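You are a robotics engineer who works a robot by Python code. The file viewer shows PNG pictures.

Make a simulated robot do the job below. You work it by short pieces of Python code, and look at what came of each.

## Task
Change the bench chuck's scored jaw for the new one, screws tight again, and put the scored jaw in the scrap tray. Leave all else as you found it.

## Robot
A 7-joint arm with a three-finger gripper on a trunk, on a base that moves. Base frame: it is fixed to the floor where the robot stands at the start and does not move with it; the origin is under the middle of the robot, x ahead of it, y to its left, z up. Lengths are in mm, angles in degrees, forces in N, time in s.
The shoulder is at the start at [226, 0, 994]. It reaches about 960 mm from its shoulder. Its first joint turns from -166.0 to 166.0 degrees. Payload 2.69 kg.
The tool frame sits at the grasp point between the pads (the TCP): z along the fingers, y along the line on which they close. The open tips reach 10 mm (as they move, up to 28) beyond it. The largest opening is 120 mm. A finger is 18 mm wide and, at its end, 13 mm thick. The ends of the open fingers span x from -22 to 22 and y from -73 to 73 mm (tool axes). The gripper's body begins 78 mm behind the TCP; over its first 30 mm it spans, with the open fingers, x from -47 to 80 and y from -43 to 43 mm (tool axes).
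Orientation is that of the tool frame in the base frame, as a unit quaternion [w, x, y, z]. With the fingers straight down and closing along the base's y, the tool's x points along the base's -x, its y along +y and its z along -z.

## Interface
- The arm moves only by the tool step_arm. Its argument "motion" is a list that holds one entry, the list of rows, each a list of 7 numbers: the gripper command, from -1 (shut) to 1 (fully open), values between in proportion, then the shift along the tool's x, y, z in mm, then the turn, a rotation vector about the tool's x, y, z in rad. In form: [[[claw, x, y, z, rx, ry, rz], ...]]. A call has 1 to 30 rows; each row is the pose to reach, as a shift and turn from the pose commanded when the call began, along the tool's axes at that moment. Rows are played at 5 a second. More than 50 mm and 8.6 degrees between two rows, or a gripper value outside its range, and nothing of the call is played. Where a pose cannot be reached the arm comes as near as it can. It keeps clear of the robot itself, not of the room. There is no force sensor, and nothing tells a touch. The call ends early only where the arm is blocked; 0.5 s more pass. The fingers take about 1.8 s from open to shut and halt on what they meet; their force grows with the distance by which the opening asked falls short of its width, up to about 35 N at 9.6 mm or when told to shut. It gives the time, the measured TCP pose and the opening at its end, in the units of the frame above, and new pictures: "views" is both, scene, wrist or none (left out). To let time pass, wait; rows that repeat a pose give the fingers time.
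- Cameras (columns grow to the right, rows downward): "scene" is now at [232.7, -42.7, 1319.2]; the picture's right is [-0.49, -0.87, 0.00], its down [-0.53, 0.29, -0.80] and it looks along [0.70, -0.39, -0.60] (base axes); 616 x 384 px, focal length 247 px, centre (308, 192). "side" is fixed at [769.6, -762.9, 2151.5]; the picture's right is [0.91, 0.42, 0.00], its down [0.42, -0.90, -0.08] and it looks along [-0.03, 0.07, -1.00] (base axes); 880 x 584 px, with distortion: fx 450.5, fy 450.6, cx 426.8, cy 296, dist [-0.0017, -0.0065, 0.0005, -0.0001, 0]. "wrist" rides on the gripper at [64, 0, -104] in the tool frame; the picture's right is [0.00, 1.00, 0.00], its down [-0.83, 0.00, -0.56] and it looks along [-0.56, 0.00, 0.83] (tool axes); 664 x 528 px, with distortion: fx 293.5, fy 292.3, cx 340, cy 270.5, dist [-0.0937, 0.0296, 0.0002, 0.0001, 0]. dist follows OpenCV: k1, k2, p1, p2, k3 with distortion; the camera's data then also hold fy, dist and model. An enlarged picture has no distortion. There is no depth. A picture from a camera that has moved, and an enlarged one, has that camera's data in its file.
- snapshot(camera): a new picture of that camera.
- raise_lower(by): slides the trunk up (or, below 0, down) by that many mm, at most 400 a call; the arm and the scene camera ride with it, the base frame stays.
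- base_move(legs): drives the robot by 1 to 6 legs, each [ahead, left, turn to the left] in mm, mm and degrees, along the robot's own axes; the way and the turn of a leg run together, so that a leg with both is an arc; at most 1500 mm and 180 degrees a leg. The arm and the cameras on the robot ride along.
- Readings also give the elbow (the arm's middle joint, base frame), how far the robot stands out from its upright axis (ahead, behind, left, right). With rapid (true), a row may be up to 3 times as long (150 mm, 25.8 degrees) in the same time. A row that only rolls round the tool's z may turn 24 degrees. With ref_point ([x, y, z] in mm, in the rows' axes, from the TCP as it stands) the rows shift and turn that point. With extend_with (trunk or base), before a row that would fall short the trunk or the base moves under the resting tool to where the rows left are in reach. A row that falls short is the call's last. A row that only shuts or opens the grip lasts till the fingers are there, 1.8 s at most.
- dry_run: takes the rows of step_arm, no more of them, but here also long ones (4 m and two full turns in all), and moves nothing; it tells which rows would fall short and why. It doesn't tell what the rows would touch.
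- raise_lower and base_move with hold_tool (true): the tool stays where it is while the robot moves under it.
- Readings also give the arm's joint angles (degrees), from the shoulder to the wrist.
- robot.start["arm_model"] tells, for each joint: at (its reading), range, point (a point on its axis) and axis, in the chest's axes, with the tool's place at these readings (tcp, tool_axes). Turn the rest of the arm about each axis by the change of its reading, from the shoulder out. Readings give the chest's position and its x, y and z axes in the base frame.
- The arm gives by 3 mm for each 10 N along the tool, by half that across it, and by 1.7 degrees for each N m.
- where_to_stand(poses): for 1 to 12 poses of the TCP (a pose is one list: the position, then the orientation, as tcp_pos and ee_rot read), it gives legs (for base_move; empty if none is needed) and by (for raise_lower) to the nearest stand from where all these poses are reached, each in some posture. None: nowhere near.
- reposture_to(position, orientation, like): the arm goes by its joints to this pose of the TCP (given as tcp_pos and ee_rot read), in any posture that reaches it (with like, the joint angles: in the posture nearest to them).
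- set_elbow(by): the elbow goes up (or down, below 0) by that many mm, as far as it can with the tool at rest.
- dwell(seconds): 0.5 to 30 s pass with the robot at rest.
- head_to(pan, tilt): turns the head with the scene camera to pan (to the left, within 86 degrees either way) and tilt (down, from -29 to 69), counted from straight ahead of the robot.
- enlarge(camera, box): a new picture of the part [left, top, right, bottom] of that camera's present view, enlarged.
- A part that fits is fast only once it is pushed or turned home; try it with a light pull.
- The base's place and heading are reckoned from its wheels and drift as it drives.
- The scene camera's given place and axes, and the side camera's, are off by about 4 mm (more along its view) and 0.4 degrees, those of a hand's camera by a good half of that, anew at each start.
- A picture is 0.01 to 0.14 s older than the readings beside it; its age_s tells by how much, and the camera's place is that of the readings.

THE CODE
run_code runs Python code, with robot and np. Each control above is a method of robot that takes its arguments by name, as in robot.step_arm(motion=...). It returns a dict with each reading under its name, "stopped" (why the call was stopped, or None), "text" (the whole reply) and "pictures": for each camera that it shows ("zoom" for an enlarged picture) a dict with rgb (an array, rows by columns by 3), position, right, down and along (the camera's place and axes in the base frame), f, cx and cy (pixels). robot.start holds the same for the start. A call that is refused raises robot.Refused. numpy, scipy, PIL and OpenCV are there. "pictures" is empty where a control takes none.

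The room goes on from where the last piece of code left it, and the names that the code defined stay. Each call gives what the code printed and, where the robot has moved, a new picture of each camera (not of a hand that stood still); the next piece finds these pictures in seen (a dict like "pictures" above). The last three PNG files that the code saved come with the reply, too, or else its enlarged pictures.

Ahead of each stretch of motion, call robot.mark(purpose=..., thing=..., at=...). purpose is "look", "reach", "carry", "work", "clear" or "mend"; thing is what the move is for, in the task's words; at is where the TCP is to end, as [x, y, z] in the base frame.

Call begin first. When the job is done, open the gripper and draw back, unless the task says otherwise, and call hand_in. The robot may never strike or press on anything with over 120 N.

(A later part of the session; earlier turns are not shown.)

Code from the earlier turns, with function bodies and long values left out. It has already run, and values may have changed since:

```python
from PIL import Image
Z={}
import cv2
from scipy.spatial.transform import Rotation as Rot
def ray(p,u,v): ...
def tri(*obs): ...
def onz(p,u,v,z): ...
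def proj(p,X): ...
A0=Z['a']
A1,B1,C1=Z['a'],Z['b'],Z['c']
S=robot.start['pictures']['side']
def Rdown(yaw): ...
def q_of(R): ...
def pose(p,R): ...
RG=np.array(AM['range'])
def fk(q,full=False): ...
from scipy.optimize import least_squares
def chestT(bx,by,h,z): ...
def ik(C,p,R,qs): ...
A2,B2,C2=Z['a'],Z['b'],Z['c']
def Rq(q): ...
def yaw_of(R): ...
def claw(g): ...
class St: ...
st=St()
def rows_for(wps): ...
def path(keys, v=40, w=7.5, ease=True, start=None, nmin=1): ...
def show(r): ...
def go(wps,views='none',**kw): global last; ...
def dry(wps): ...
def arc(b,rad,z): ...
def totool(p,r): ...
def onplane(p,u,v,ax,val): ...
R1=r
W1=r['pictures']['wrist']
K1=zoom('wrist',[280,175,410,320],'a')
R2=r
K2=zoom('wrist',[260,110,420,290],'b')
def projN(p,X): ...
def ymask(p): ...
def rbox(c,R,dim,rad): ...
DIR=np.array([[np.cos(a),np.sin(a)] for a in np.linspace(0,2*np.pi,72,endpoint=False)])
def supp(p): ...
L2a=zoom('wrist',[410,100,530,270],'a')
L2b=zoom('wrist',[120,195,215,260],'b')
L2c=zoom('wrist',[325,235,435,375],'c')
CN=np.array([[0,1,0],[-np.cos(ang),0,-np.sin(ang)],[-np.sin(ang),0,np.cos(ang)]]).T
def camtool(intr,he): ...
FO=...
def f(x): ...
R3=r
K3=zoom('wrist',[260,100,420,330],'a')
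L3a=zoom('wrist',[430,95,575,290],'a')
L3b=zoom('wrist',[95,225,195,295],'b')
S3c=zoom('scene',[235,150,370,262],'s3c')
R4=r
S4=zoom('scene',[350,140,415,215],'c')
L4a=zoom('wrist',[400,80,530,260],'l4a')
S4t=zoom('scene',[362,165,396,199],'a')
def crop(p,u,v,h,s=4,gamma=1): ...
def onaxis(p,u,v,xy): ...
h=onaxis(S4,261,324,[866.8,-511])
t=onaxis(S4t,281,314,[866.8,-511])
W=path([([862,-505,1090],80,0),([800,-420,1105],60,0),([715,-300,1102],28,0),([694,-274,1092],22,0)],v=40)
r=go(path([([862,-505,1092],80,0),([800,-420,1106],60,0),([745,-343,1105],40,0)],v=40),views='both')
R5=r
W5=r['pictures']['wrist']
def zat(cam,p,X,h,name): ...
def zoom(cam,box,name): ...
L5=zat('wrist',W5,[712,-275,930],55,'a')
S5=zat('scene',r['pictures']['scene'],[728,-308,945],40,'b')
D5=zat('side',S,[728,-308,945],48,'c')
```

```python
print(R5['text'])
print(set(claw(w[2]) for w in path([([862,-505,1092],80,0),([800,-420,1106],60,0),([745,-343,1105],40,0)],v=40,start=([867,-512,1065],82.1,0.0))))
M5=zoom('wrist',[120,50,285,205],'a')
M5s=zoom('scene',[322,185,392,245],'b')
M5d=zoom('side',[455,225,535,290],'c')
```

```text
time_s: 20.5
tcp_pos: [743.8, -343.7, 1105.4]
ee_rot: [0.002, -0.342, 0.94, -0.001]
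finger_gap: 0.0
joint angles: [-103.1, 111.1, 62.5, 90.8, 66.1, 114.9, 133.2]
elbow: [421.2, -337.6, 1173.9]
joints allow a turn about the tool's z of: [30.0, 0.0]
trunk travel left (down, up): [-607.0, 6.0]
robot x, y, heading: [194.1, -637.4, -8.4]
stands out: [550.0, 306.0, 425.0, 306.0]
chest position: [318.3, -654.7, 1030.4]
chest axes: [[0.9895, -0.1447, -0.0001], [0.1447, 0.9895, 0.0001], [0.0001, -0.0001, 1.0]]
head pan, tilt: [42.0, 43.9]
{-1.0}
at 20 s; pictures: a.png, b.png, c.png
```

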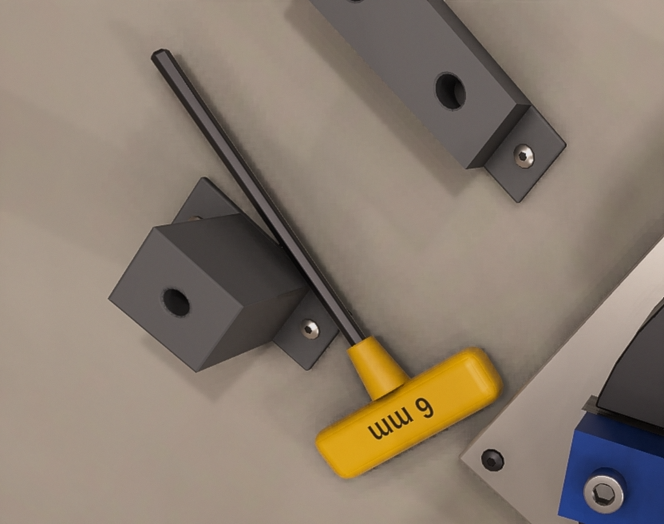

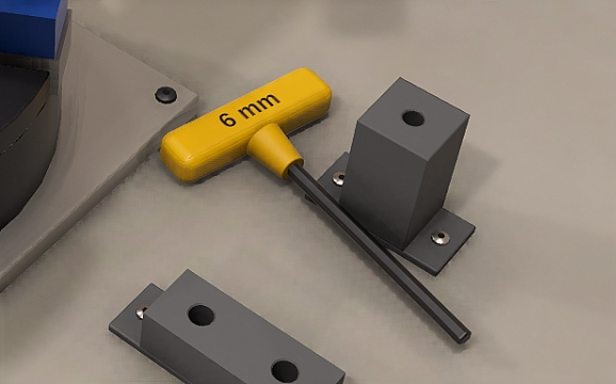

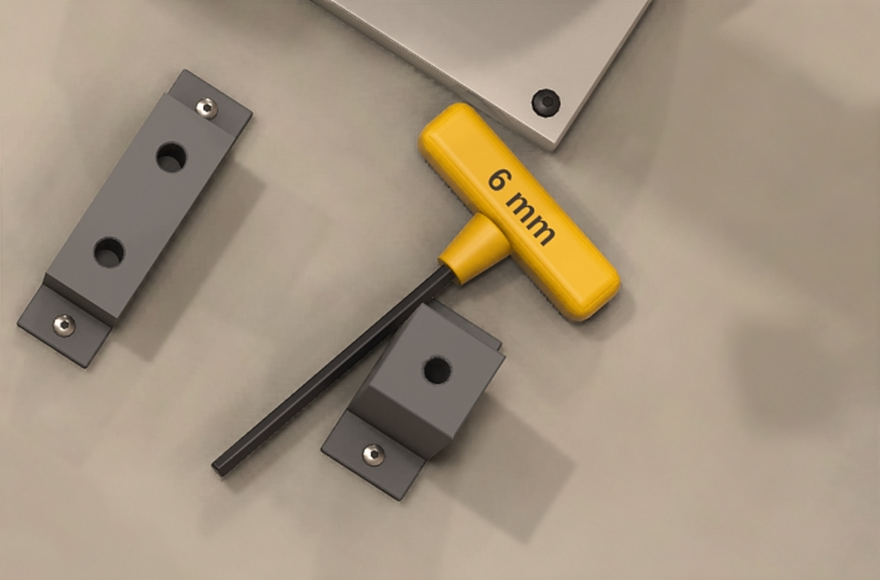

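```python
print('plate bolt',tri((M5,492,460),(M5s,166,95)),tri((M5,492,460),(M5d,545,103)))
print('stand bolt+y',tri((M5,310,329),(M5s,340,178)))
print('stand hole',tri((M5,176,301),(M5s,412,118)),tri((M5,176,301),(M5d,437,370)))
print('block hole',tri((M5,450,90),(M5s,201,314)))
print('tip',tri((M5,160,54),(M5s,464,337)),tri((M5,160,54),(M5d,217,470)))
print('text 6',tri((M5,424,409),(M5s,228,119)),tri((M5,424,409),(M5d,499,180)))
print('plate corner top',tri((M5,461,459),(M5s,197,95)))
print('screws',tri((L5,399,189),(S5,213,224)),tri((L5,269,292),(S5,263,189)))
# plan view in the wrist camera's terms
def ortho(p,z,x0,x1,y0,y1,s=4):
    xs=np.arange(x0,x1,1/s);ys=np.arange(y1,y0,-1/s);X,Y=np.meshgrid(xs,ys)
    uv=projN(p,np.stack([X,Y,np.full_like(X,z)],-1)).astype(np.float32)
    return cv2.remap(p['rgb'],uv[...,0],uv[...,1],cv2.INTER_CUBIC)
def grid(im,x0,y1,s,step=10):
    im=im.copy();H,Wd=im.shape[:2]
    for x in np.arange(np.ceil(x0/step)*step,x0+Wd/s,step):
        u=int(round((x-x0)*s));im[:,u:u+1]=im[:,u:u+1]*.6+np.array([0,100,100])*.9
        if x%(2*step)==0: cv2.putText(im,str(int(x)),(u+2,12),0,.4,(255,255,255),1)
    for y in np.arange(np.floor(y1/step)*step,y1-H/s,-step):
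        v=int(round((y1-y)*s));im[v:v+1]=im[v:v+1]*.6+np.array([0,100,100])*.9
        if y%(2*step)==0: cv2.putText(im,str(int(y)),(2,v-2),0,.4,(255,255,255),1)
    return im
Image.fromarray(grid(ortho(M5,838,790,950,-590,-400,5),790,-400,5)).save('a.png')
```

```text
plate bolt (array([ 862.9 , -404.48,  843.33]), array([3.01, 3.01])) (array([ 863.96, -403.27,  834.52]), array([0.56, 0.56]))
stand bolt+y (array([ 869.42, -486.35,  832.74]), array([3.55, 3.55]))
stand hole (array([ 866.23, -510.15,  886.28]), array([3.67, 3.67])) (array([ 864.83, -509.55,  881.51]), array([0.48, 0.48]))
block hole (array([ 760.64, -476.51,  852.83]), array([2.6, 2.6]))
tip (array([ 819.65, -561.61,  833.98]), array([3.57, 3.57])) (array([ 816.87, -560.57,  830.88]), array([0.9, 0.9]))
text 6 (array([ 861.16, -435.41,  847.24]), array([3.3, 3.3])) (array([ 860.63, -434.65,  840.58]), array([0.92, 0.92]))
plate corner top (array([ 872.35, -414.81,  840.84]), array([3.32, 3.32]))
screws (array([ 690.78, -277.58,  936.86]), array([0.57, 0.57])) (array([ 721.49, -283.1 ,  939.49]), array([0.3, 0.3]))
at 20 s; pictures: a.png
```

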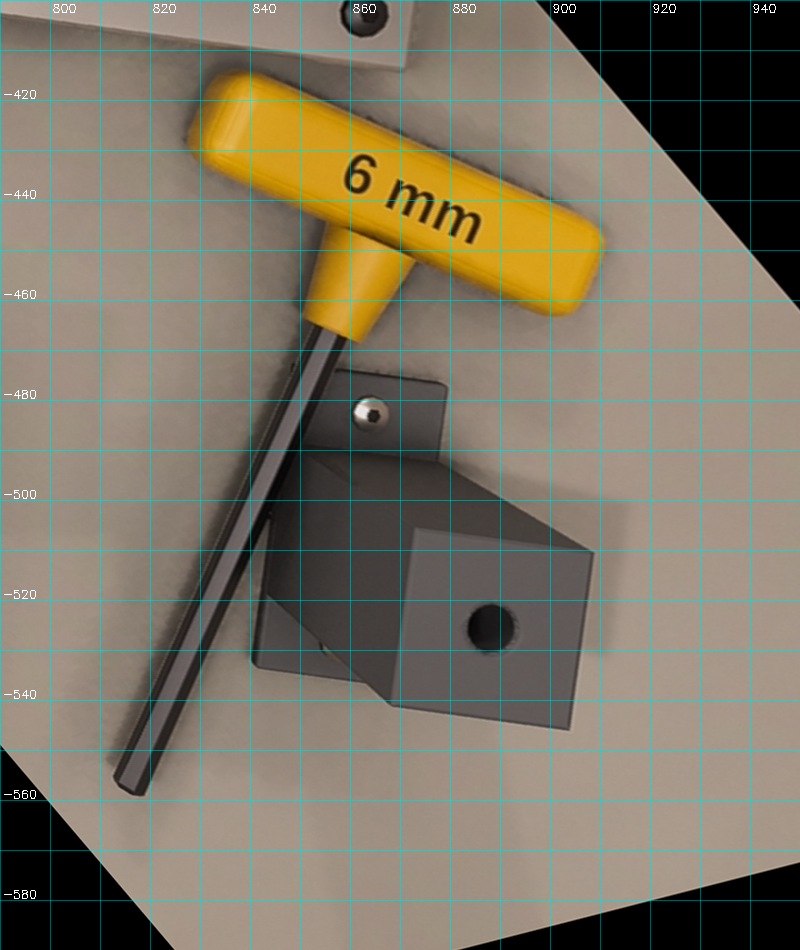

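```python
r=robot.snapshot(camera='wrist')
N5a=zoom('wrist',[175,0,385,165],'n5a');N5b=zoom('wrist',[235,130,365,230],'n5b');N5c=zoom('wrist',[120,230,190,295],'n5c')
ims=[N5a['rgb'],N5b['rgb'],N5c['rgb'],L3a['rgb']]
Image.fromarray(np.vstack([np.hstack(ims[:2]),np.hstack(ims[2:])])).save('a.png')
Sn=zoom('scene',[365,152,397,182],'sn');So=zoom('scene',[240,195,345,260],'so')
Image.fromarray(np.vstack([np.hstack([Sn['rgb'],So['rgb']]),np.hstack([L3b['rgb'][:,:616],W1['rgb'][:524,48:]])])).save('b.png')
Image.fromarray(D5['rgb']).save('c.png')
```

```text
at 20 s; pictures: so.png, b.png, c.png
```

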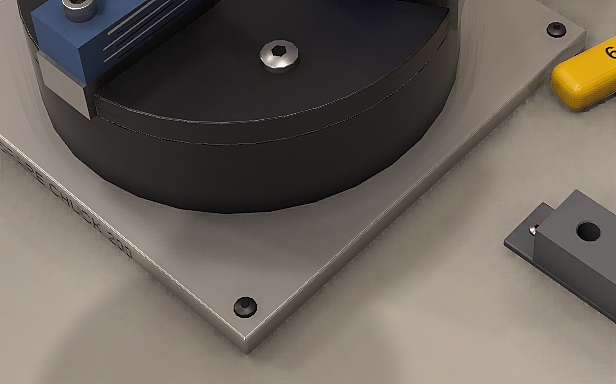

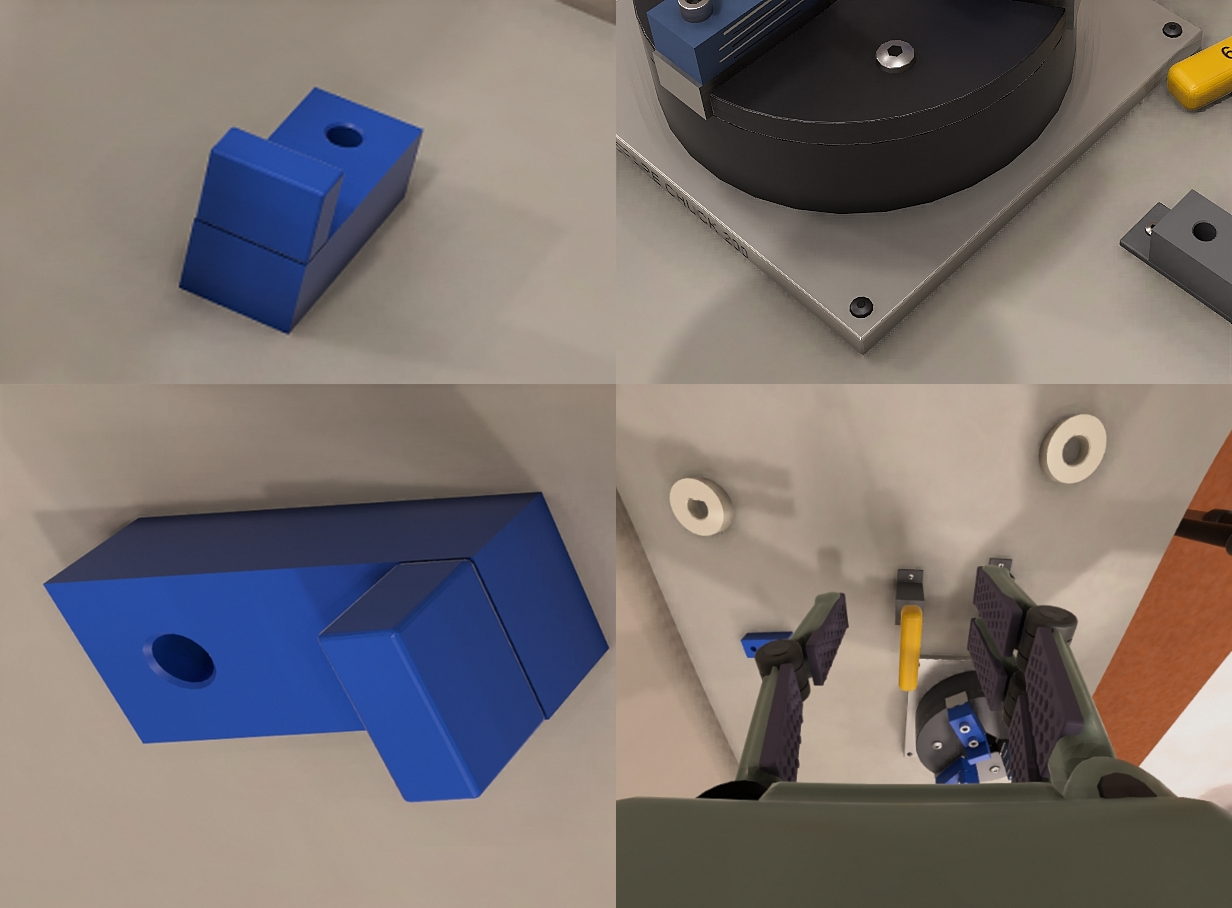

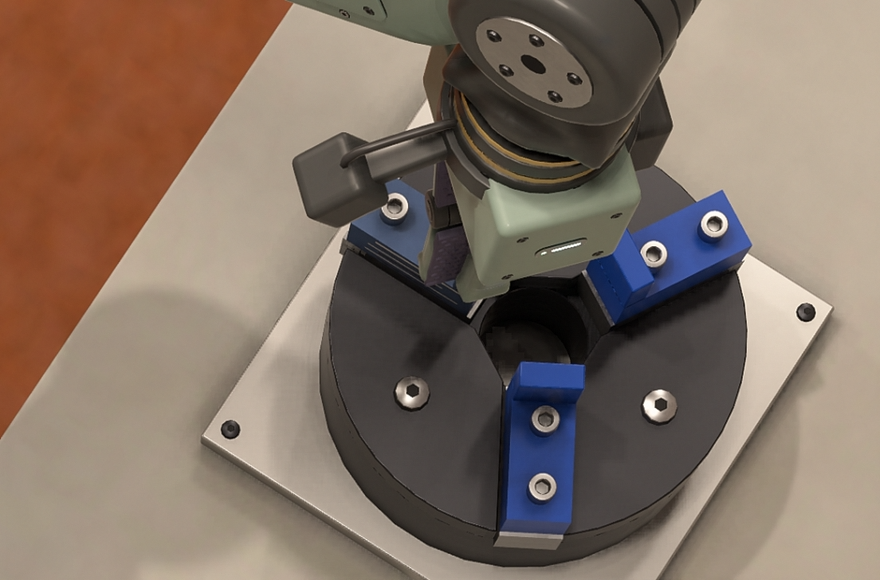

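View /workdir/runs/start0/a.png

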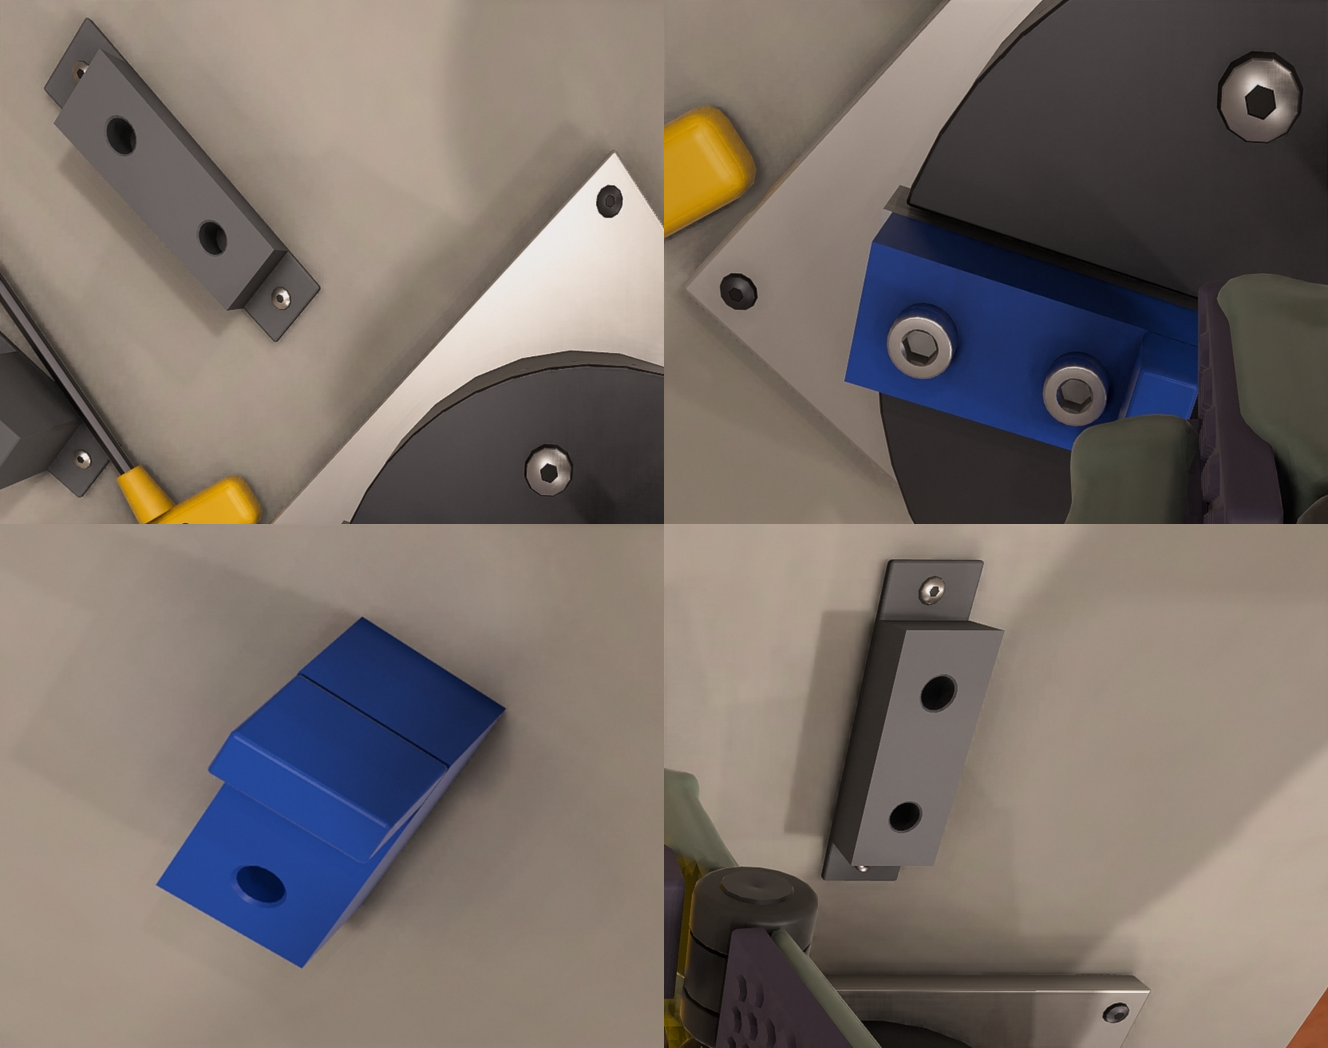

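```python
OBS=[];VIEW={}
def add(view,p,**kw):
    for n,(u,v) in kw.items(): OBS.append((view,p,n,u,v))
def wview(name,r,p): VIEW[name]=dict(kind='w',r=r,p=p)
for n,r_,p in [('1',R1,K1),('2',R2,K2),('3',R3,K3),('4',R4,L4a),('5',R5,L5)]: wview(n,r_,p)
add('1',K1,sbm=(322,65),sA=(270,151),sB=(372,153),sC=(268,239),bbm=(649,21))
add('2',K2,sA=(275,129),sB=(382,131),sC=(274,235),sD=(376,240));add('2',L2a,bbm=(283,66),bhm=(283,161),bhp=(253,280),pFR=(463,491))
add('2',L2b,nj=(187,289),njA=(70,209),njB=(144,367),njC=(523,150),njD=(573,302));add('2',L2c,j2o=(442,346),j2i=(479,417),btnB=(306,438),pBL=(183,482))
add('3',K3,sbm=(333,96));add('3',L3a,bbm=(270,68),bhm=(274,169),bhp=(241,292),pFR=(453,489));add('3',L3b,nj=(180,277),njA=(44,199),njB=(144,359),njC=(542,108),njD=(608,264))
add('4',L4a,bbm=(273,90),bhm=(275,172),bhp=(255,276),pFR=(452,459),bbp=(230,325))
add('5',L5,so=(399,189),si=(269,292),btnL=(313,474),pFL=(554,342),btnR=(17,111))
add('5',M5,sh=(176,301),sD=(243,305),sB=(155,227),sA=(108,298),sC=(198,372),sbp=(311,329),bhp=(450,90),bbp=(523,156),pBR=(491,461))
add('5',N5a,bhm=(121,135),bhp=(213,237),bbp=(281,299),pFR=(610,201));add('5',N5b,j2o=(256,345),j2i=(411,395),btnR=(597,101),pBR=(73,293))
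add('5',N5c,nj=(259,363),njA=(157,361),njB=(302,444),njC=(362,93),njD=(506,185))
add('sc',S5,so=(213,224),si=(263,189),btnL=(228,162),btnR=(377,266),j2o=(501,158),j2i=(440,150),pFL=(99,270),pBR=(605,247),j3o=(305,44))
add('sc',M5s,sh=(412,118),sD=(357,121),sB=(427,161),sA=(470,115),sC=(400,77),sbm=(440,236),sbp=(340,177),bhp=(201,314),pBR=(166,93))
add('sc',Sn,nj=(344,134),njB=(316,87),njA=(423,129),njC=(290,334),njD=(179,286));add('sc',So,pFR=(245,304),btnR=(279,51))
add('sd',A0,so=(318,220),si=(441,298),btnL=(641,184));add('sd',A1,bhp=(315,187),bhm=(257,275),bbp=(348,141),bbm=(215,342),sbm=(502,463),pBR=(662,135))
add('sd',B1,nj=(520,350),njA=(551,454),njB=(620,320),njC=(206,297));add('sd',D5,btnR=(412,390),btnB=(660,404),j2o=(542,487),j2i=(545,418),pFR=(230,428),pBL=(806,311),j3o=(714,225));add('sd',M5d,sh=(437,370))
INTR=('f','cx','cy','fy','dist','rgb')
def mk(p,pos,M):
    q={k:p[k] for k in INTR if k in p};q.update(position=np.array(pos,float),right=M[:,0],down=M[:,1],along=M[:,2]);return q
def camM(p): return Rot.from_matrix(np.c_[p['right'],p['down'],p['along']]).as_matrix()
def rv(d): return Rot.from_rotvec(np.radians(d)).as_matrix()
def BA(verbose=True):
    global MAP,CAM,TOOL,HE,HG
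    names=sorted({o[2] for o in OBS});wv=list(VIEW);ov=sorted({o[0] for o in OBS}-set(wv))
    base={v:next(o[1] for o in OBS if o[0]==v) for v in ov}
    X0=np.array([MAP[n] if n in globals().get('MAP',{}) else tri(*[(o[1],o[3],o[4]) for o in OBS if o[2]==n])[0] for n in names])
    nv=len(wv)+len(ov);TR={v:Rq(VIEW[v]['r']['ee_rot']).as_matrix() for v in wv};GM={v:camM(VIEW[v]['p']) for v in wv};BM={v:camM(base[v]) for v in ov}
    def unpack(x):
        he=x[:6];hg=x[6:12];tz=x[12:15];V=x[15:15+6*nv].reshape(-1,6);X=x[15+6*nv:].reshape(-1,3);cam={};tool={};e=[]
        HM=rv(he[3:])@CN;GMn=rv(hg[3:])@CN
        for i,v in enumerate(wv):
            Rm=rv(V[i,3:])@TR[v];o=np.array(VIEW[v]['r']['tcp_pos'])+V[i,:3];tool[v]=(o,Rm)
            cam[v]=(o+Rm@(np.array([64,0,-104])+he[:3]),Rm@HM)
            D=Rm@GMn@GM[v].T
            e+=[V[i,:3]/.6,V[i,3:]/.12,(o+Rm@(np.array([64,0,-104])+hg[:3])-VIEW[v]['p']['position'])/.6,np.degrees([D[2,1],D[0,2],D[1,0]])/.12]
        for j,v in enumerate(ov):
            d=V[len(wv)+j];cam[v]=(base[v]['position']+d[:3],rv(d[3:])@BM[v]);e+=[d[:3]/8,d[3:]/.6]
        e+=[(he[:3]-hg[:3])/2.5,(he[3:]-hg[3:])/.25,hg[:3]/1,hg[3:]/.3,[(tz[0]-9.5)/.7]]
        return he,hg,tz,X,cam,tool,e
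    def f(x,ret=False):
        he,hg,tz,X,cam,tool,e=unpack(x);o_=[]
        for v,p,n,u,w in OBS:
            c,M=cam[v];d=(X[names.index(n)]-c)@M
            o_.append([(p['cx']+p['f']*d[0]/d[2]-u),(p['cy']+p['f']*d[1]/d[2]-w)])
        if ret: return np.array(o_)
        c=camtool(K1,he);fe=[]
        for I,k,a,b,u,v in FO:
            c.update(f=I['f'],cx=I['cx'],cy=I['cy']);fe.append((proj(c,[a,b,tz[k]])-[u,v])/I['f']*140/0.4)
        return np.concatenate([np.ravel(o_)/1.0,np.ravel(fe)]+[np.ravel(a) for a in e])
    s=least_squares(f,np.r_[np.zeros(12),10,25,26,np.zeros(6*nv),X0.ravel()],loss='soft_l1',f_scale=2,x_scale='jac',max_nfev=30)
    HE,HG,tz,X,CAM,TOOL,e=unpack(s.x);MAP=dict(zip(names,X));res=f(s.x,True)
    print('HE',HE,'HG',HG,'tips',tz,'rms px',res.std())
    for o,e_ in zip(OBS,res):
        if np.abs(e_).max()>2.5: print('  outlier',o[0],o[2],e_)
    if verbose:
        print(s.x[15:15+6*nv].reshape(-1,6))
        for n in names: print(n,MAP[n])
BA()
```

```text
HE [-3.65 -0.77  1.42  0.03  0.09 -0.13] HG [-0.44 -0.68  0.48  0.03  0.01 -0.26] tips [ 9.38 25.75 26.56] rms px 0.49459286391863017
[[-0.16 -0.09  0.01  0.    0.13 -0.06]
 [ 0.22  0.48 -0.11 -0.05 -0.02 -0.06]
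 [-0.63 -0.17  0.12  0.06  0.    0.06]
 [ 0.33 -0.31  0.04  0.01 -0.1  -0.02]
 [ 0.26 -0.5  -0.14 -0.03  0.02  0.13]
 [ 4.65  3.1  -8.83  0.06  0.51  0.11]
 [ 3.45 -6.39  1.97  0.27 -0.02  0.27]]
bbm [ 752.01 -536.73  822.18]
bbp [ 764.76 -449.35  824.01]
bhm [ 755.92 -512.12  843.44]
bhp [ 761.11 -474.48  843.42]
btnB [ 845.17 -292.8   893.93]
btnL [ 752.17 -220.78  894.95]
btnR [ 735.83 -337.34  893.93]
j2i [ 798.28 -333.62  924.83]
j2o [ 809.91 -363.63  925.54]
j3o [ 830.6  -215.86  925.39]
nj [1094.15 -455.37  839.37]
njA [1107.61 -471.19  838.75]
njB [1109.15 -441.47  839.2 ]
njC [1039.3  -466.98  817.4 ]
njD [1041.33 -437.04  817.35]
pBL [ 895.17 -194.16  830.54]
pBR [ 866.29 -401.14  831.64]
pFL [ 688.92 -165.14  830.52]
pFR [ 660.25 -372.38  831.15]
sA [ 881.01 -526.12  878.22]
sB [ 849.93 -521.92  876.85]
sC [ 885.59 -494.71  877.08]
sD [ 853.79 -490.6   877.52]
sbm [ 864.31 -532.17  822.8 ]
sbp [ 870.55 -483.98  823.29]
sh [ 867.46 -508.35  877.46]
si [ 724.12 -276.25  925.51]
so [ 692.31 -271.18  923.98]
at 20 s; pictures: none, as the robot has not moved
```

```python
def cor_(v,p): return mk(p,*CAM[v])
ZT=817.5
m5,m5s,m5d=cor_('5',M5),cor_('sc',M5s),cor_('sd',M5d)
print('tip',tri((m5,160,55),(m5s,463,337),(m5d,218,469)))
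print('6',tri((m5,424,409),(m5s,228,119),(m5d,499,180)))
print('plate corner',tri((m5,461,459),(m5s,197,95)))
im=grid(ortho(m5,829,800,950,-580,-390,5),800,-390,5);Image.fromarray(im).save('a.png')
# handle fit using the half-space away from the boss
def suppd(p):
    v,u=np.nonzero(ymask(p));return (np.c_[u,v]@DIR.T).max(0)+.5
def keypts(c,R,dim,rad):
    P=rbox(np.zeros(3),Rot.identity(),dim,rad)
    a=np.linspace(0,2*np.pi,16);B=np.c_[6*np.cos(a),6*np.sin(a),np.full(16,-dim[2]/2-19.5)]
    return R.apply(np.r_[P,B])+c
su=[suppd(p) for p in (m5,m5s,m5d)]
def KR(x): return Rot.from_euler('z',x[3],degrees=True)*Rot.from_euler('x',-90+x[4],degrees=True)*Rot.from_euler('z',x[5],degrees=True)
def f(x):
    P=keypts(x[:3],KR(x),x[6:9],x[9])
    return np.concatenate([(projN(p,P)@DIR.T).max(0)-s for p,s in zip((m5,m5s,m5d),su)])
s=least_squares(f,[872,-436,827,-23,0,0,80,18,24,5],loss='soft_l1');print(s.x,np.std(s.fun),KR(s.x).as_matrix())
```

```text
tip (array([ 819.32, -559.37,  826.84]), array([0.18, 0.21, 0.06]))
6 (array([ 863.19, -432.91,  836.12]), array([0.46, 0.13, 0.37]))
plate corner (array([ 876. , -411.7,  827.6]), array([0., 0.]))
[ 873.51 -437.77  827.31  -24.16   -5.29   -0.09   84.18   19.16   22.26    6.91] 0.9801007800550819 [[ 0.91 -0.04  0.41]
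 [-0.41 -0.08  0.91]
 [ 0.   -1.   -0.09]]
at 20 s; pictures: a.png
```

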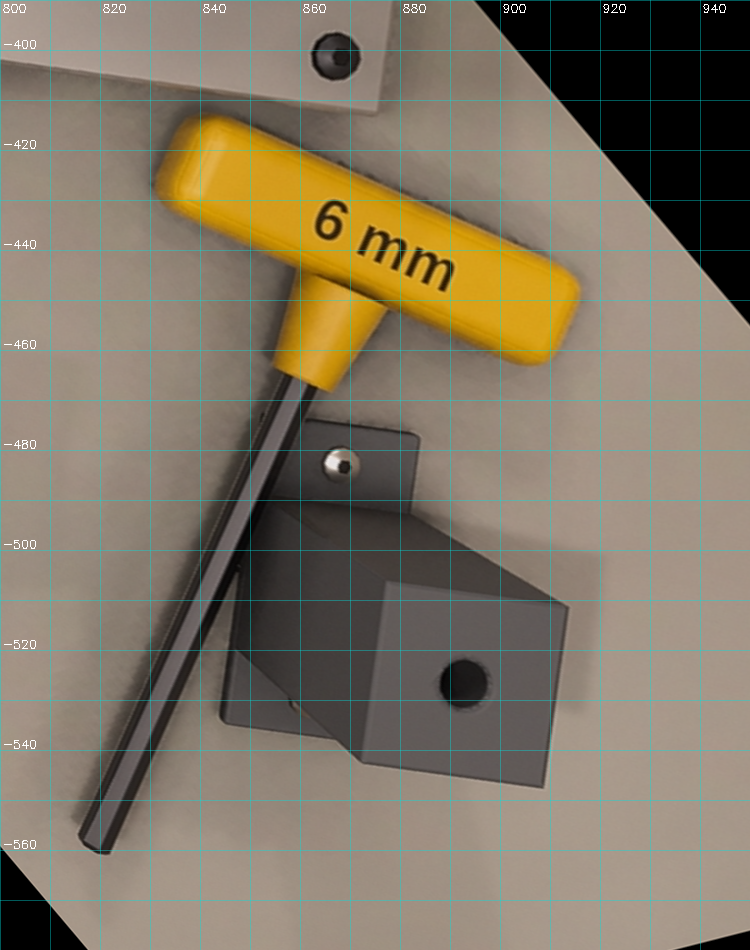

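```python
C=chestT(194.1,-637.4,-8.35,1030.4)
qn=np.array(R5['joint angles']);print((C@fk(qn))[:3,3],R5['tcp_pos'])
def Rhor(b,up=1):
    z=np.array([np.cos(np.radians(b)),np.sin(np.radians(b)),0]);y=np.array([0,0,up*1.]);return Rot.from_matrix(np.c_[np.cross(y,z),y,z])
rng=np.random.default_rng(0)
def sols(p,R,n=40):
    out=[]
    for i in range(n):
        qs=rng.uniform(RG[:,0],RG[:,1]);qs[0]=rng.uniform(-120,60);qs[1]=rng.uniform(70,124);qs[2]=rng.uniform(0,120)
        q,e=ik(C,np.array(p,float),R,qs)
        if e<.5: out.append(q)
    return out
def elb(q): return (C@np.r_[fk(q,True)[1][3],1])[:3]
def listsol(p,R,n=25):
    o=sols(p,R,n);o.sort(key=lambda q:(np.sign(q[5]),q[2]))
    for q in o[::max(1,len(o)//7)]: print('   ',np.round(q),np.round(elb(q)))
hc=np.array([873.5,-437.8,826.8]);uu=np.array([.913,-.408,0])
print('B1 grasp');listsol(hc+21*uu+[0,0,21],Rdown(-24.1))
for b in (20,45,65,90):
    R=Rhor(b);p=np.array([867.5,-508.4,960])-R.apply([21,0,21]);print('B1 insert',b,p);listsol(p,R)
```

```text
[ 743.09 -344.02 1105.92] [743.8, -343.7, 1105.4]
B1 grasp
    [  11.   76.  -69.   97.   78. -112.   97.] [ 760. -757.  955.]
    [ -78.   76.   69.   97.  -78. -112.    2.] [ 568. -350.  955.]
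    [ -80.  117.  107.   97. -116.  -72.    6.] [ 553. -372. 1183.]
    [ -78.  121.  112.   97. -121.  -67.    9.] [ 557. -386. 1204.]
    [ -78.  121.  112.   97. -121.  -67.    9.] [ 557. -386. 1204.]
    [  11.  121. -112.   97.  -59.   67.  -90.] [ 725. -743. 1204.]
    [ 15. 106. -97.  97. -74.  81. -84.] [ 749. -775. 1128.]
    [ 15.  90. -82.  97. -89.  98. -82.] [ 761. -780. 1034.]
B1 insert 20 [ 854.95 -535.32  960.  ]
B1 insert 45 [ 867.5 -538.1  960. ]
    [ 27.   5. -29. 143.  57. -69.  65.] [ 479. -693.  675.]
    [-76.  22.  81. 143.  52. -88.  51.] [ 502. -553.  699.]
    [-105.  -63.   84.  143.   30.  -22.  126.] [ 491. -982.  863.]
    [-79.  35.  88. 143.  47. -98.  42.] [ 519. -486.  736.]
    [ -79.   49.   93.  143.   40. -108.   32.] [ 541. -426.  794.]
    [ -78.   56.   95.  143.   35. -112.   26.] [ 552. -403.  828.]
    [  -1.    5.   -1.  143. -124.   71. -116.] [ 481. -678.  674.]
    [ -32.    5.   31.  143. -124.   73. -118.] [ 483. -661.  675.]
B1 insert 65 [ 877.66 -536.31  960.  ]
    [  8.  15.  -4. 128.  80. -82.  54.] [ 540. -703.  692.]
    [-11.  16.  16. 128.  78. -86.  53.] [ 546. -675.  693.]
    [ -51.   29.   63.  128.   68. -105.   48.] [ 576. -568.  722.]
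    [ -56.   35.   71.  128.   64. -111.   45.] [ 587. -533.  743.]
    [ -56.   36.   72.  128.   63. -112.   44.] [ 589. -529.  745.]
    [ -56.   36.   72.  128.   63. -112.   44.] [ 589. -529.  745.]
    [ -56.   36.   72.  128.   63. -112.   44.] [ 589. -529.  745.]
    [-111.  -49.   98.  128.  103.  -38.   53.] [ 510. -932.  799.]
    [  15.   15.  -12.  128.  -99.   80. -125.] [ 537. -715.  692.]
    [  -4.   15.    9.  128. -101.   85. -126.] [ 544. -685.  692.]
    [ -36.   20.   45.  128. -106.   95. -129.] [ 559. -622.  701.]
    [ -47.   26.   58.  128. -110.  102. -131.] [ 570. -586.  714.]
    [ -56.   36.   72.  128. -117.  112. -136.] [ 589. -529.  745.]
B1 insert 90 [ 888.5 -529.4  960. ]
    [  8.  28.  -7. 107. 100. -96.  45.] [ 612. -724.  731.]
    [ -24.   32.   34.  107.   88. -112.   46.] [ 632. -631.  742.]
    [ -24.   32.   34.  107.   88. -112.   46.] [ 632. -631.  742.]
    [ -24.   32.   34.  107.   88. -112.   46.] [ 632. -631.  742.]
    [-125.  -59.  104.  107.  139.  -58.   24.] [ 588. -933.  851.]
    [  56.   64.  -80.  107.  -35.   55. -161.] [ 588. -948.  875.]
    [ -13.   30.   19.  107.  -87.  106. -134.] [ 624. -666.  734.]
    [ -24.   32.   34.  107.  -92.  112. -134.] [ 632. -631.  742.]
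at 20 s; pictures: none, as the robot has not moved
```

```python
def rowsR(wps):
    return [[claw(g),*map(float,st.R.inv().apply(np.array(p,float)-st.p)),*map(float,(st.R.inv()*R).as_rotvec())] for p,R,g in wps]
def Rpitch(yaw,a): return Rdown(yaw)*Rot.from_euler('y',a,degrees=True)
print(Rpitch(160,90).as_matrix())
HOLE=MAP['sh'].copy()
def solve_near(p,R,q): return ik(C,np.array(p,float),R,q)
for b in (-45,-35,-25,-15):
  for a in (90,70):
    R=Rpitch(180+b,a);p=np.r_[HOLE[:2],960]-R.apply([0,0,16])
    o=[q for q in sols(p,R,20) if elb(q)[2]>930 and q[2]>0];o.sort(key=lambda q:-q[0])
    print(b,a,[(np.round(q).astype(int).tolist(),np.round(elb(q)).astype(int).tolist()) for q in o[:1]+o[-1:]])
for b in (-35,-25):
    seq=[([820,-400,1050],Rdown(140),90),([873,-438,950],Rdown(246),90),([873,-438,843],Rdown(246),90),([873,-438,980],Rdown(246),0),([865,-470,1020],Rdown(180+b),0),([860,-490,1030],Rpitch(180+b,45),0)]
    R=Rpitch(180+b,90)
    seq+=[(np.r_[HOLE[:2],z]-R.apply([0,0,16]),R,0) for z in(1025,960)]
    print(b,robot.dry_run(motion=[rowsR(seq)])['text'])
```

```text
[[ 0.   -0.34  0.94]
 [-0.   -0.94 -0.34]
 [ 1.    0.   -0.  ]]
-45 90 [([-103, 121, 126, 116, 124, -57, -35], [418, -349, 1198]), ([-119, 76, 92, 116, -161, -40, -97], [329, -331, 941])]
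-45 70 [([-112, 121, 108, 117, 155, -39, -69], [377, -356, 1206]), ([-116, 92, 89, 117, -151, -40, -115], [340, -317, 1046])]
-35 90 [([-108, 121, 123, 124, 112, -48, -24], [391, -351, 1199]), ([-122, 87, 100, 124, -7, 24, 106], [305, -327, 1006])]
-35 70 [([-117, 121, 105, 125, 147, -26, -66], [351, -362, 1208]), ([-120, 97, 91, 125, 31, 26, 58], [317, -325, 1076])]
-25 90 [([-125, 89, 102, 132, -34, 11, 134], [289, -332, 1014]), ([-127, 76, 97, 132, -143, -12, -113], [283, -346, 941])]
-25 70 [([-120, 121, 102, 133, 126, -14, -48], [333, -367, 1210]), ([-123, 92, 88, 133, 70, 21, 19], [301, -328, 1045])]
-15 90 [([-112, 121, 120, 139, 72, -43, 13], [370, -354, 1201]), ([-128, 75, 98, 139, 145, 8, -39], [276, -352, 931])]
-15 70 [([-121, 121, 99, 140, 46, -10, 26], [327, -370, 1211]), ([-123, 97, 89, 140, -65, -18, 148], [298, -331, 1073])]
-35 would fall short: row 2, 3, 4, 5 (row 2: joint 6, 7 at its end (1 is at the shoulder); short by 46.0 mm and 99.0 degrees; another posture of the arm reaches the last pose; with extend_with the robot looks for a place from which the rows are in reach)
-25 would fall short: row 2, 3, 4, 5, 8 (row 2: joint 6, 7 at its end (1 is at the shoulder); short by 46.0 mm and 99.0 degrees; another posture of the arm reaches the last pose; with extend_with the robot looks for a place from which the rows are in reach)
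at 20 s; pictures: scene, wrist, side
```

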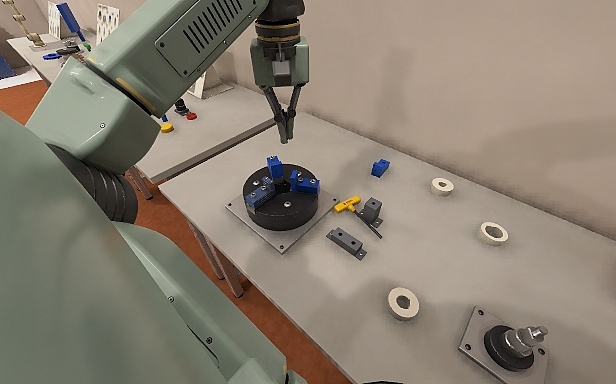

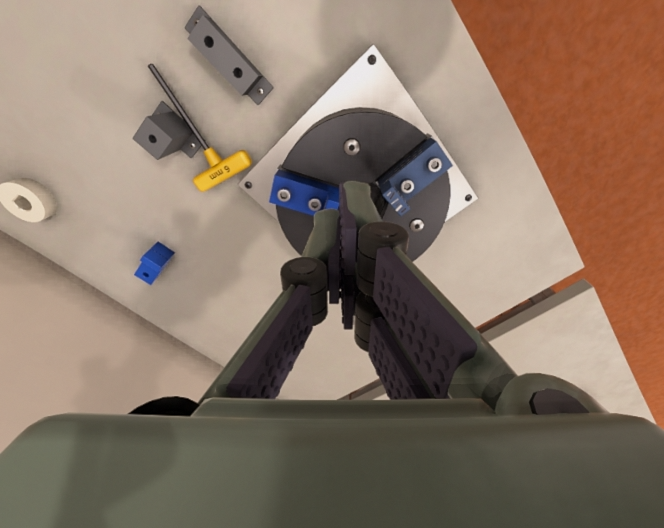

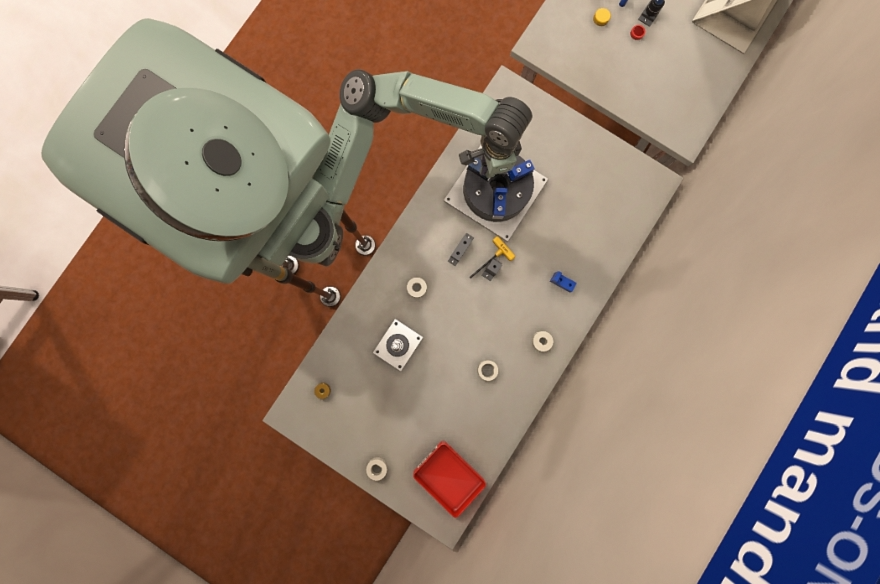

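```python
def tipz(g): return 28-(71-np.sqrt(71**2-(g/2-12)**2))
robot.mark(purpose='mend',thing='hex key',at=[873,-439,842])
W=path([([820,-405,1060],130,50),([873,-439,960],230,90),([873,-439,925],245.9,96)],v=40,w=8.2);print(len(W))
dry(W)
r=go(W,views='both');R6=r;W6=r['pictures']['wrist']
L6=zoom('wrist',[215,130,470,335],'a')
```

```text
28
every row is in reach
t 26.5 stopped None tcp [873.7, -439.6, 926.1] err [ 0.7 -0.6  1.1] yaw 246.01 (cmd 245.9 ) tilt [-0.32  0.07] gap 96.4 q [-85.9, 109.6, 88.1, 97.6, 70.3, 89.6, -86.1] chest [317.5, -655.8, 1031.9]
at 27 s; pictures: scene, wrist, side, a.png
```

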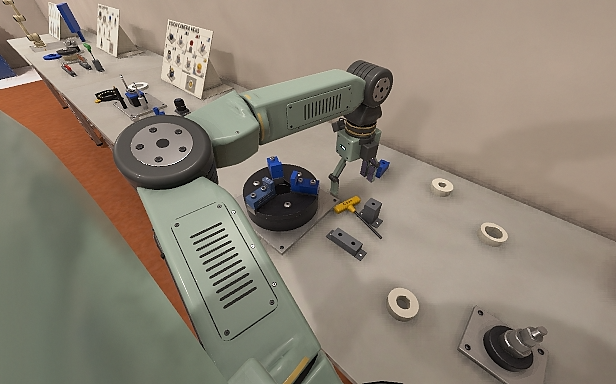

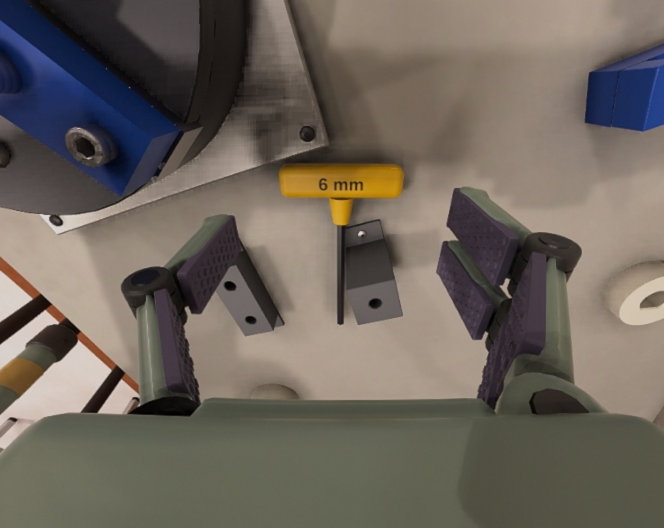

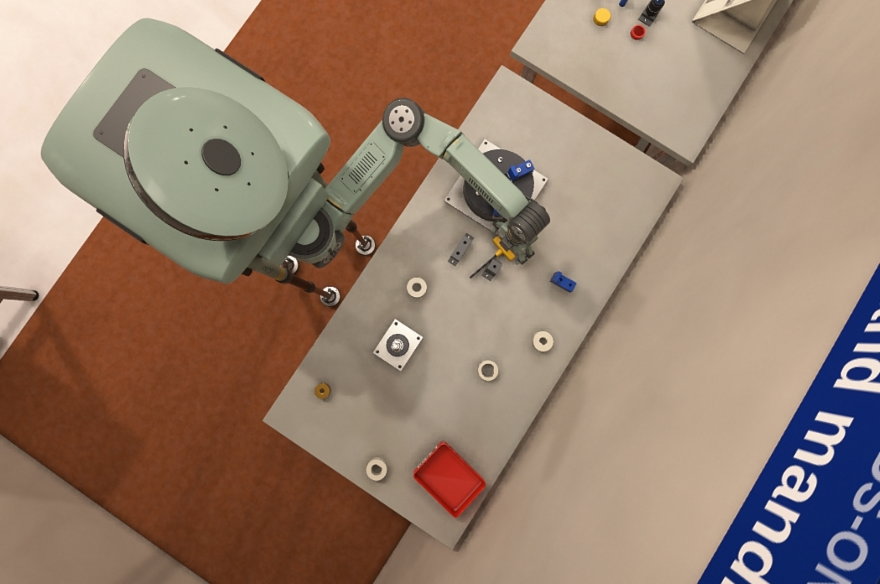

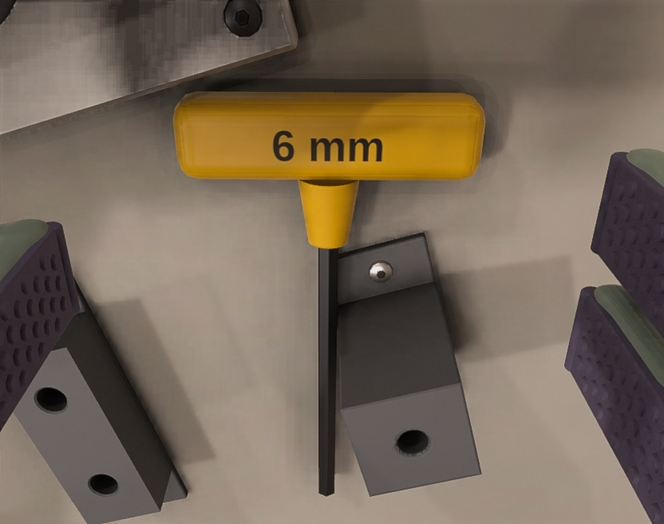

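```python
L6b=zoom('wrist',[30,110,180,240],'b')
wview('6',R6,L6)
add('6',L6,pBR=(242,19),sbp=(380,272),sh=(412,442),sD=(341,408),sC=(459,383),sB=(370,496),sA=(481,474),bhp=(51,399),bhm=(103,484))
BA()
l6=cor_('6',L6);m5,m5s,m5d=cor_('5',M5),cor_('sc',M5s),cor_('sd',M5d)
print('6',tri((m5,424,409),(m5s,228,119),(m5d,499,180),(l6,284,146)))
P_=(m5,m5s,m5d,l6);su=[suppd(p) for p in P_]
def f(x):
    P=keypts(x[:3],KR(np.r_[x[:4],0,0]),x[6:9],x[9])
    return np.concatenate([(projN(p,P)@DIR.T).max(0)-s for p,s in zip(P_,su)])
s=least_squares(f,[872,-436,827,-23,0,0,80,18,24,5],loss='soft_l1');print(s.x,np.std(s.fun))
print('plate edge',onz(l6,0,134,827.6),onz(l6,297,45,827.6))
```

```text
HE [-3.71 -0.66  1.35  0.09  0.13 -0.14] HG [-0.56 -0.52  0.49  0.03 -0.   -0.27] tips [ 9.38 25.79 26.61] rms px 0.5232450537177338
[[-0.16 -0.05  0.08  0.02  0.14 -0.05]
 [ 0.28  0.33  0.07 -0.05 -0.01 -0.07]
 [-0.58 -0.35  0.38  0.05 -0.    0.05]
 [ 0.33 -0.38  0.06  0.   -0.08 -0.02]
 [ 0.54 -0.74 -0.16 -0.05  0.    0.11]
 [ 0.09 -0.05 -0.55  0.02  0.02  0.04]
 [ 5.21  3.41 -8.62 -0.03  0.49  0.12]
 [ 3.97 -5.41  0.95  0.22 -0.01  0.28]]
bbm [ 752.35 -537.1   822.71]
bbp [ 765.07 -449.91  824.68]
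bhm [ 756.22 -512.52  844.03]
bhp [ 761.42 -474.94  843.97]
btnB [ 845.34 -293.46  894.26]
btnL [ 752.46 -221.5   895.1 ]
btnR [ 736.15 -337.94  894.26]
j2i [ 798.52 -334.18  925.13]
j2o [ 810.14 -364.16  925.89]
j3o [ 830.78 -216.55  925.53]
nj [1093.89 -455.9   840.29]
njA [1107.32 -471.7   839.7 ]
njB [1108.87 -442.03  840.11]
njC [1039.14 -467.53  818.34]
njD [1041.19 -437.64  818.24]
pBL [ 895.28 -195.01  830.91]
pBR [ 866.4  -401.8   832.39]
pFL [ 689.33 -165.94  830.49]
pFR [ 660.7  -373.01  831.48]
sA [ 881.2  -526.52  878.96]
sB [ 850.01 -522.41  878.08]
sC [ 885.5 -495.2  878.1]
sD [ 854.27 -491.02  877.73]
sbm [ 864.46 -532.61  823.75]
sbp [ 871.04 -484.6   823.7 ]
sh [ 867.64 -508.77  878.18]
si [ 724.45 -276.86  925.67]
so [ 692.67 -271.79  924.11]
6 (array([ 863.25, -433.46,  836.93]), array([0.5 , 0.21, 0.31, 0.19]))
[ 873.73 -438.29  828.32  -23.77   -3.31  -16.02   84.05   17.48   22.21    6.47] 1.2958104882685022
plate edge [ 790.79 -401.14  827.6 ] [ 875.79 -413.45  827.6 ]
at 27 s; pictures: b.png
```

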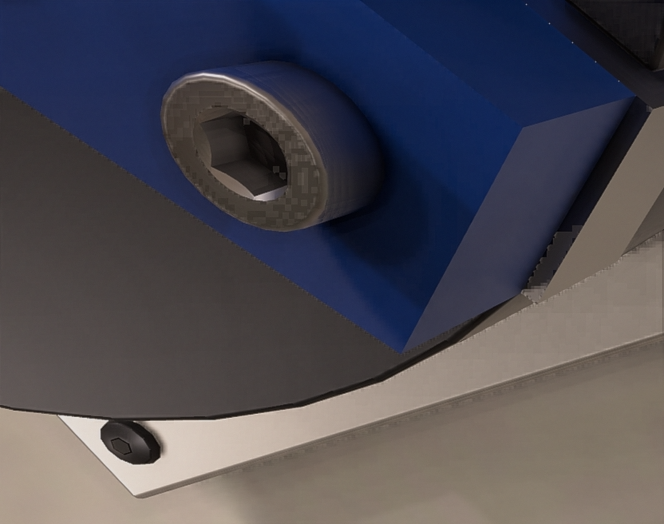

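```python
G=np.array([872.6,-439.3,842.])
r=go(path([([872.6,-439.3,880],246.2,92),(G,246.2,92)],v=20)+[(G,246.2,0)],views='both');R7=r
L7=zoom('wrist',[170,130,520,410],'a');S7=zoom('scene',[310,160,400,245],'b')
```

```text
t 29.2 stopped None tcp [872.0, -440.4, 843.6] err [-0.6 -1.1  1.6] yaw 246.33 (cmd 246.2 ) tilt [0.1  0.06] gap 84.0 q [-85.8, 104.2, 95.0, 101.2, 76.9, 82.5, -88.7] chest [317.4, -655.8, 1031.9]
at 29 s; pictures: scene, wrist, side, a.png, b.png
```

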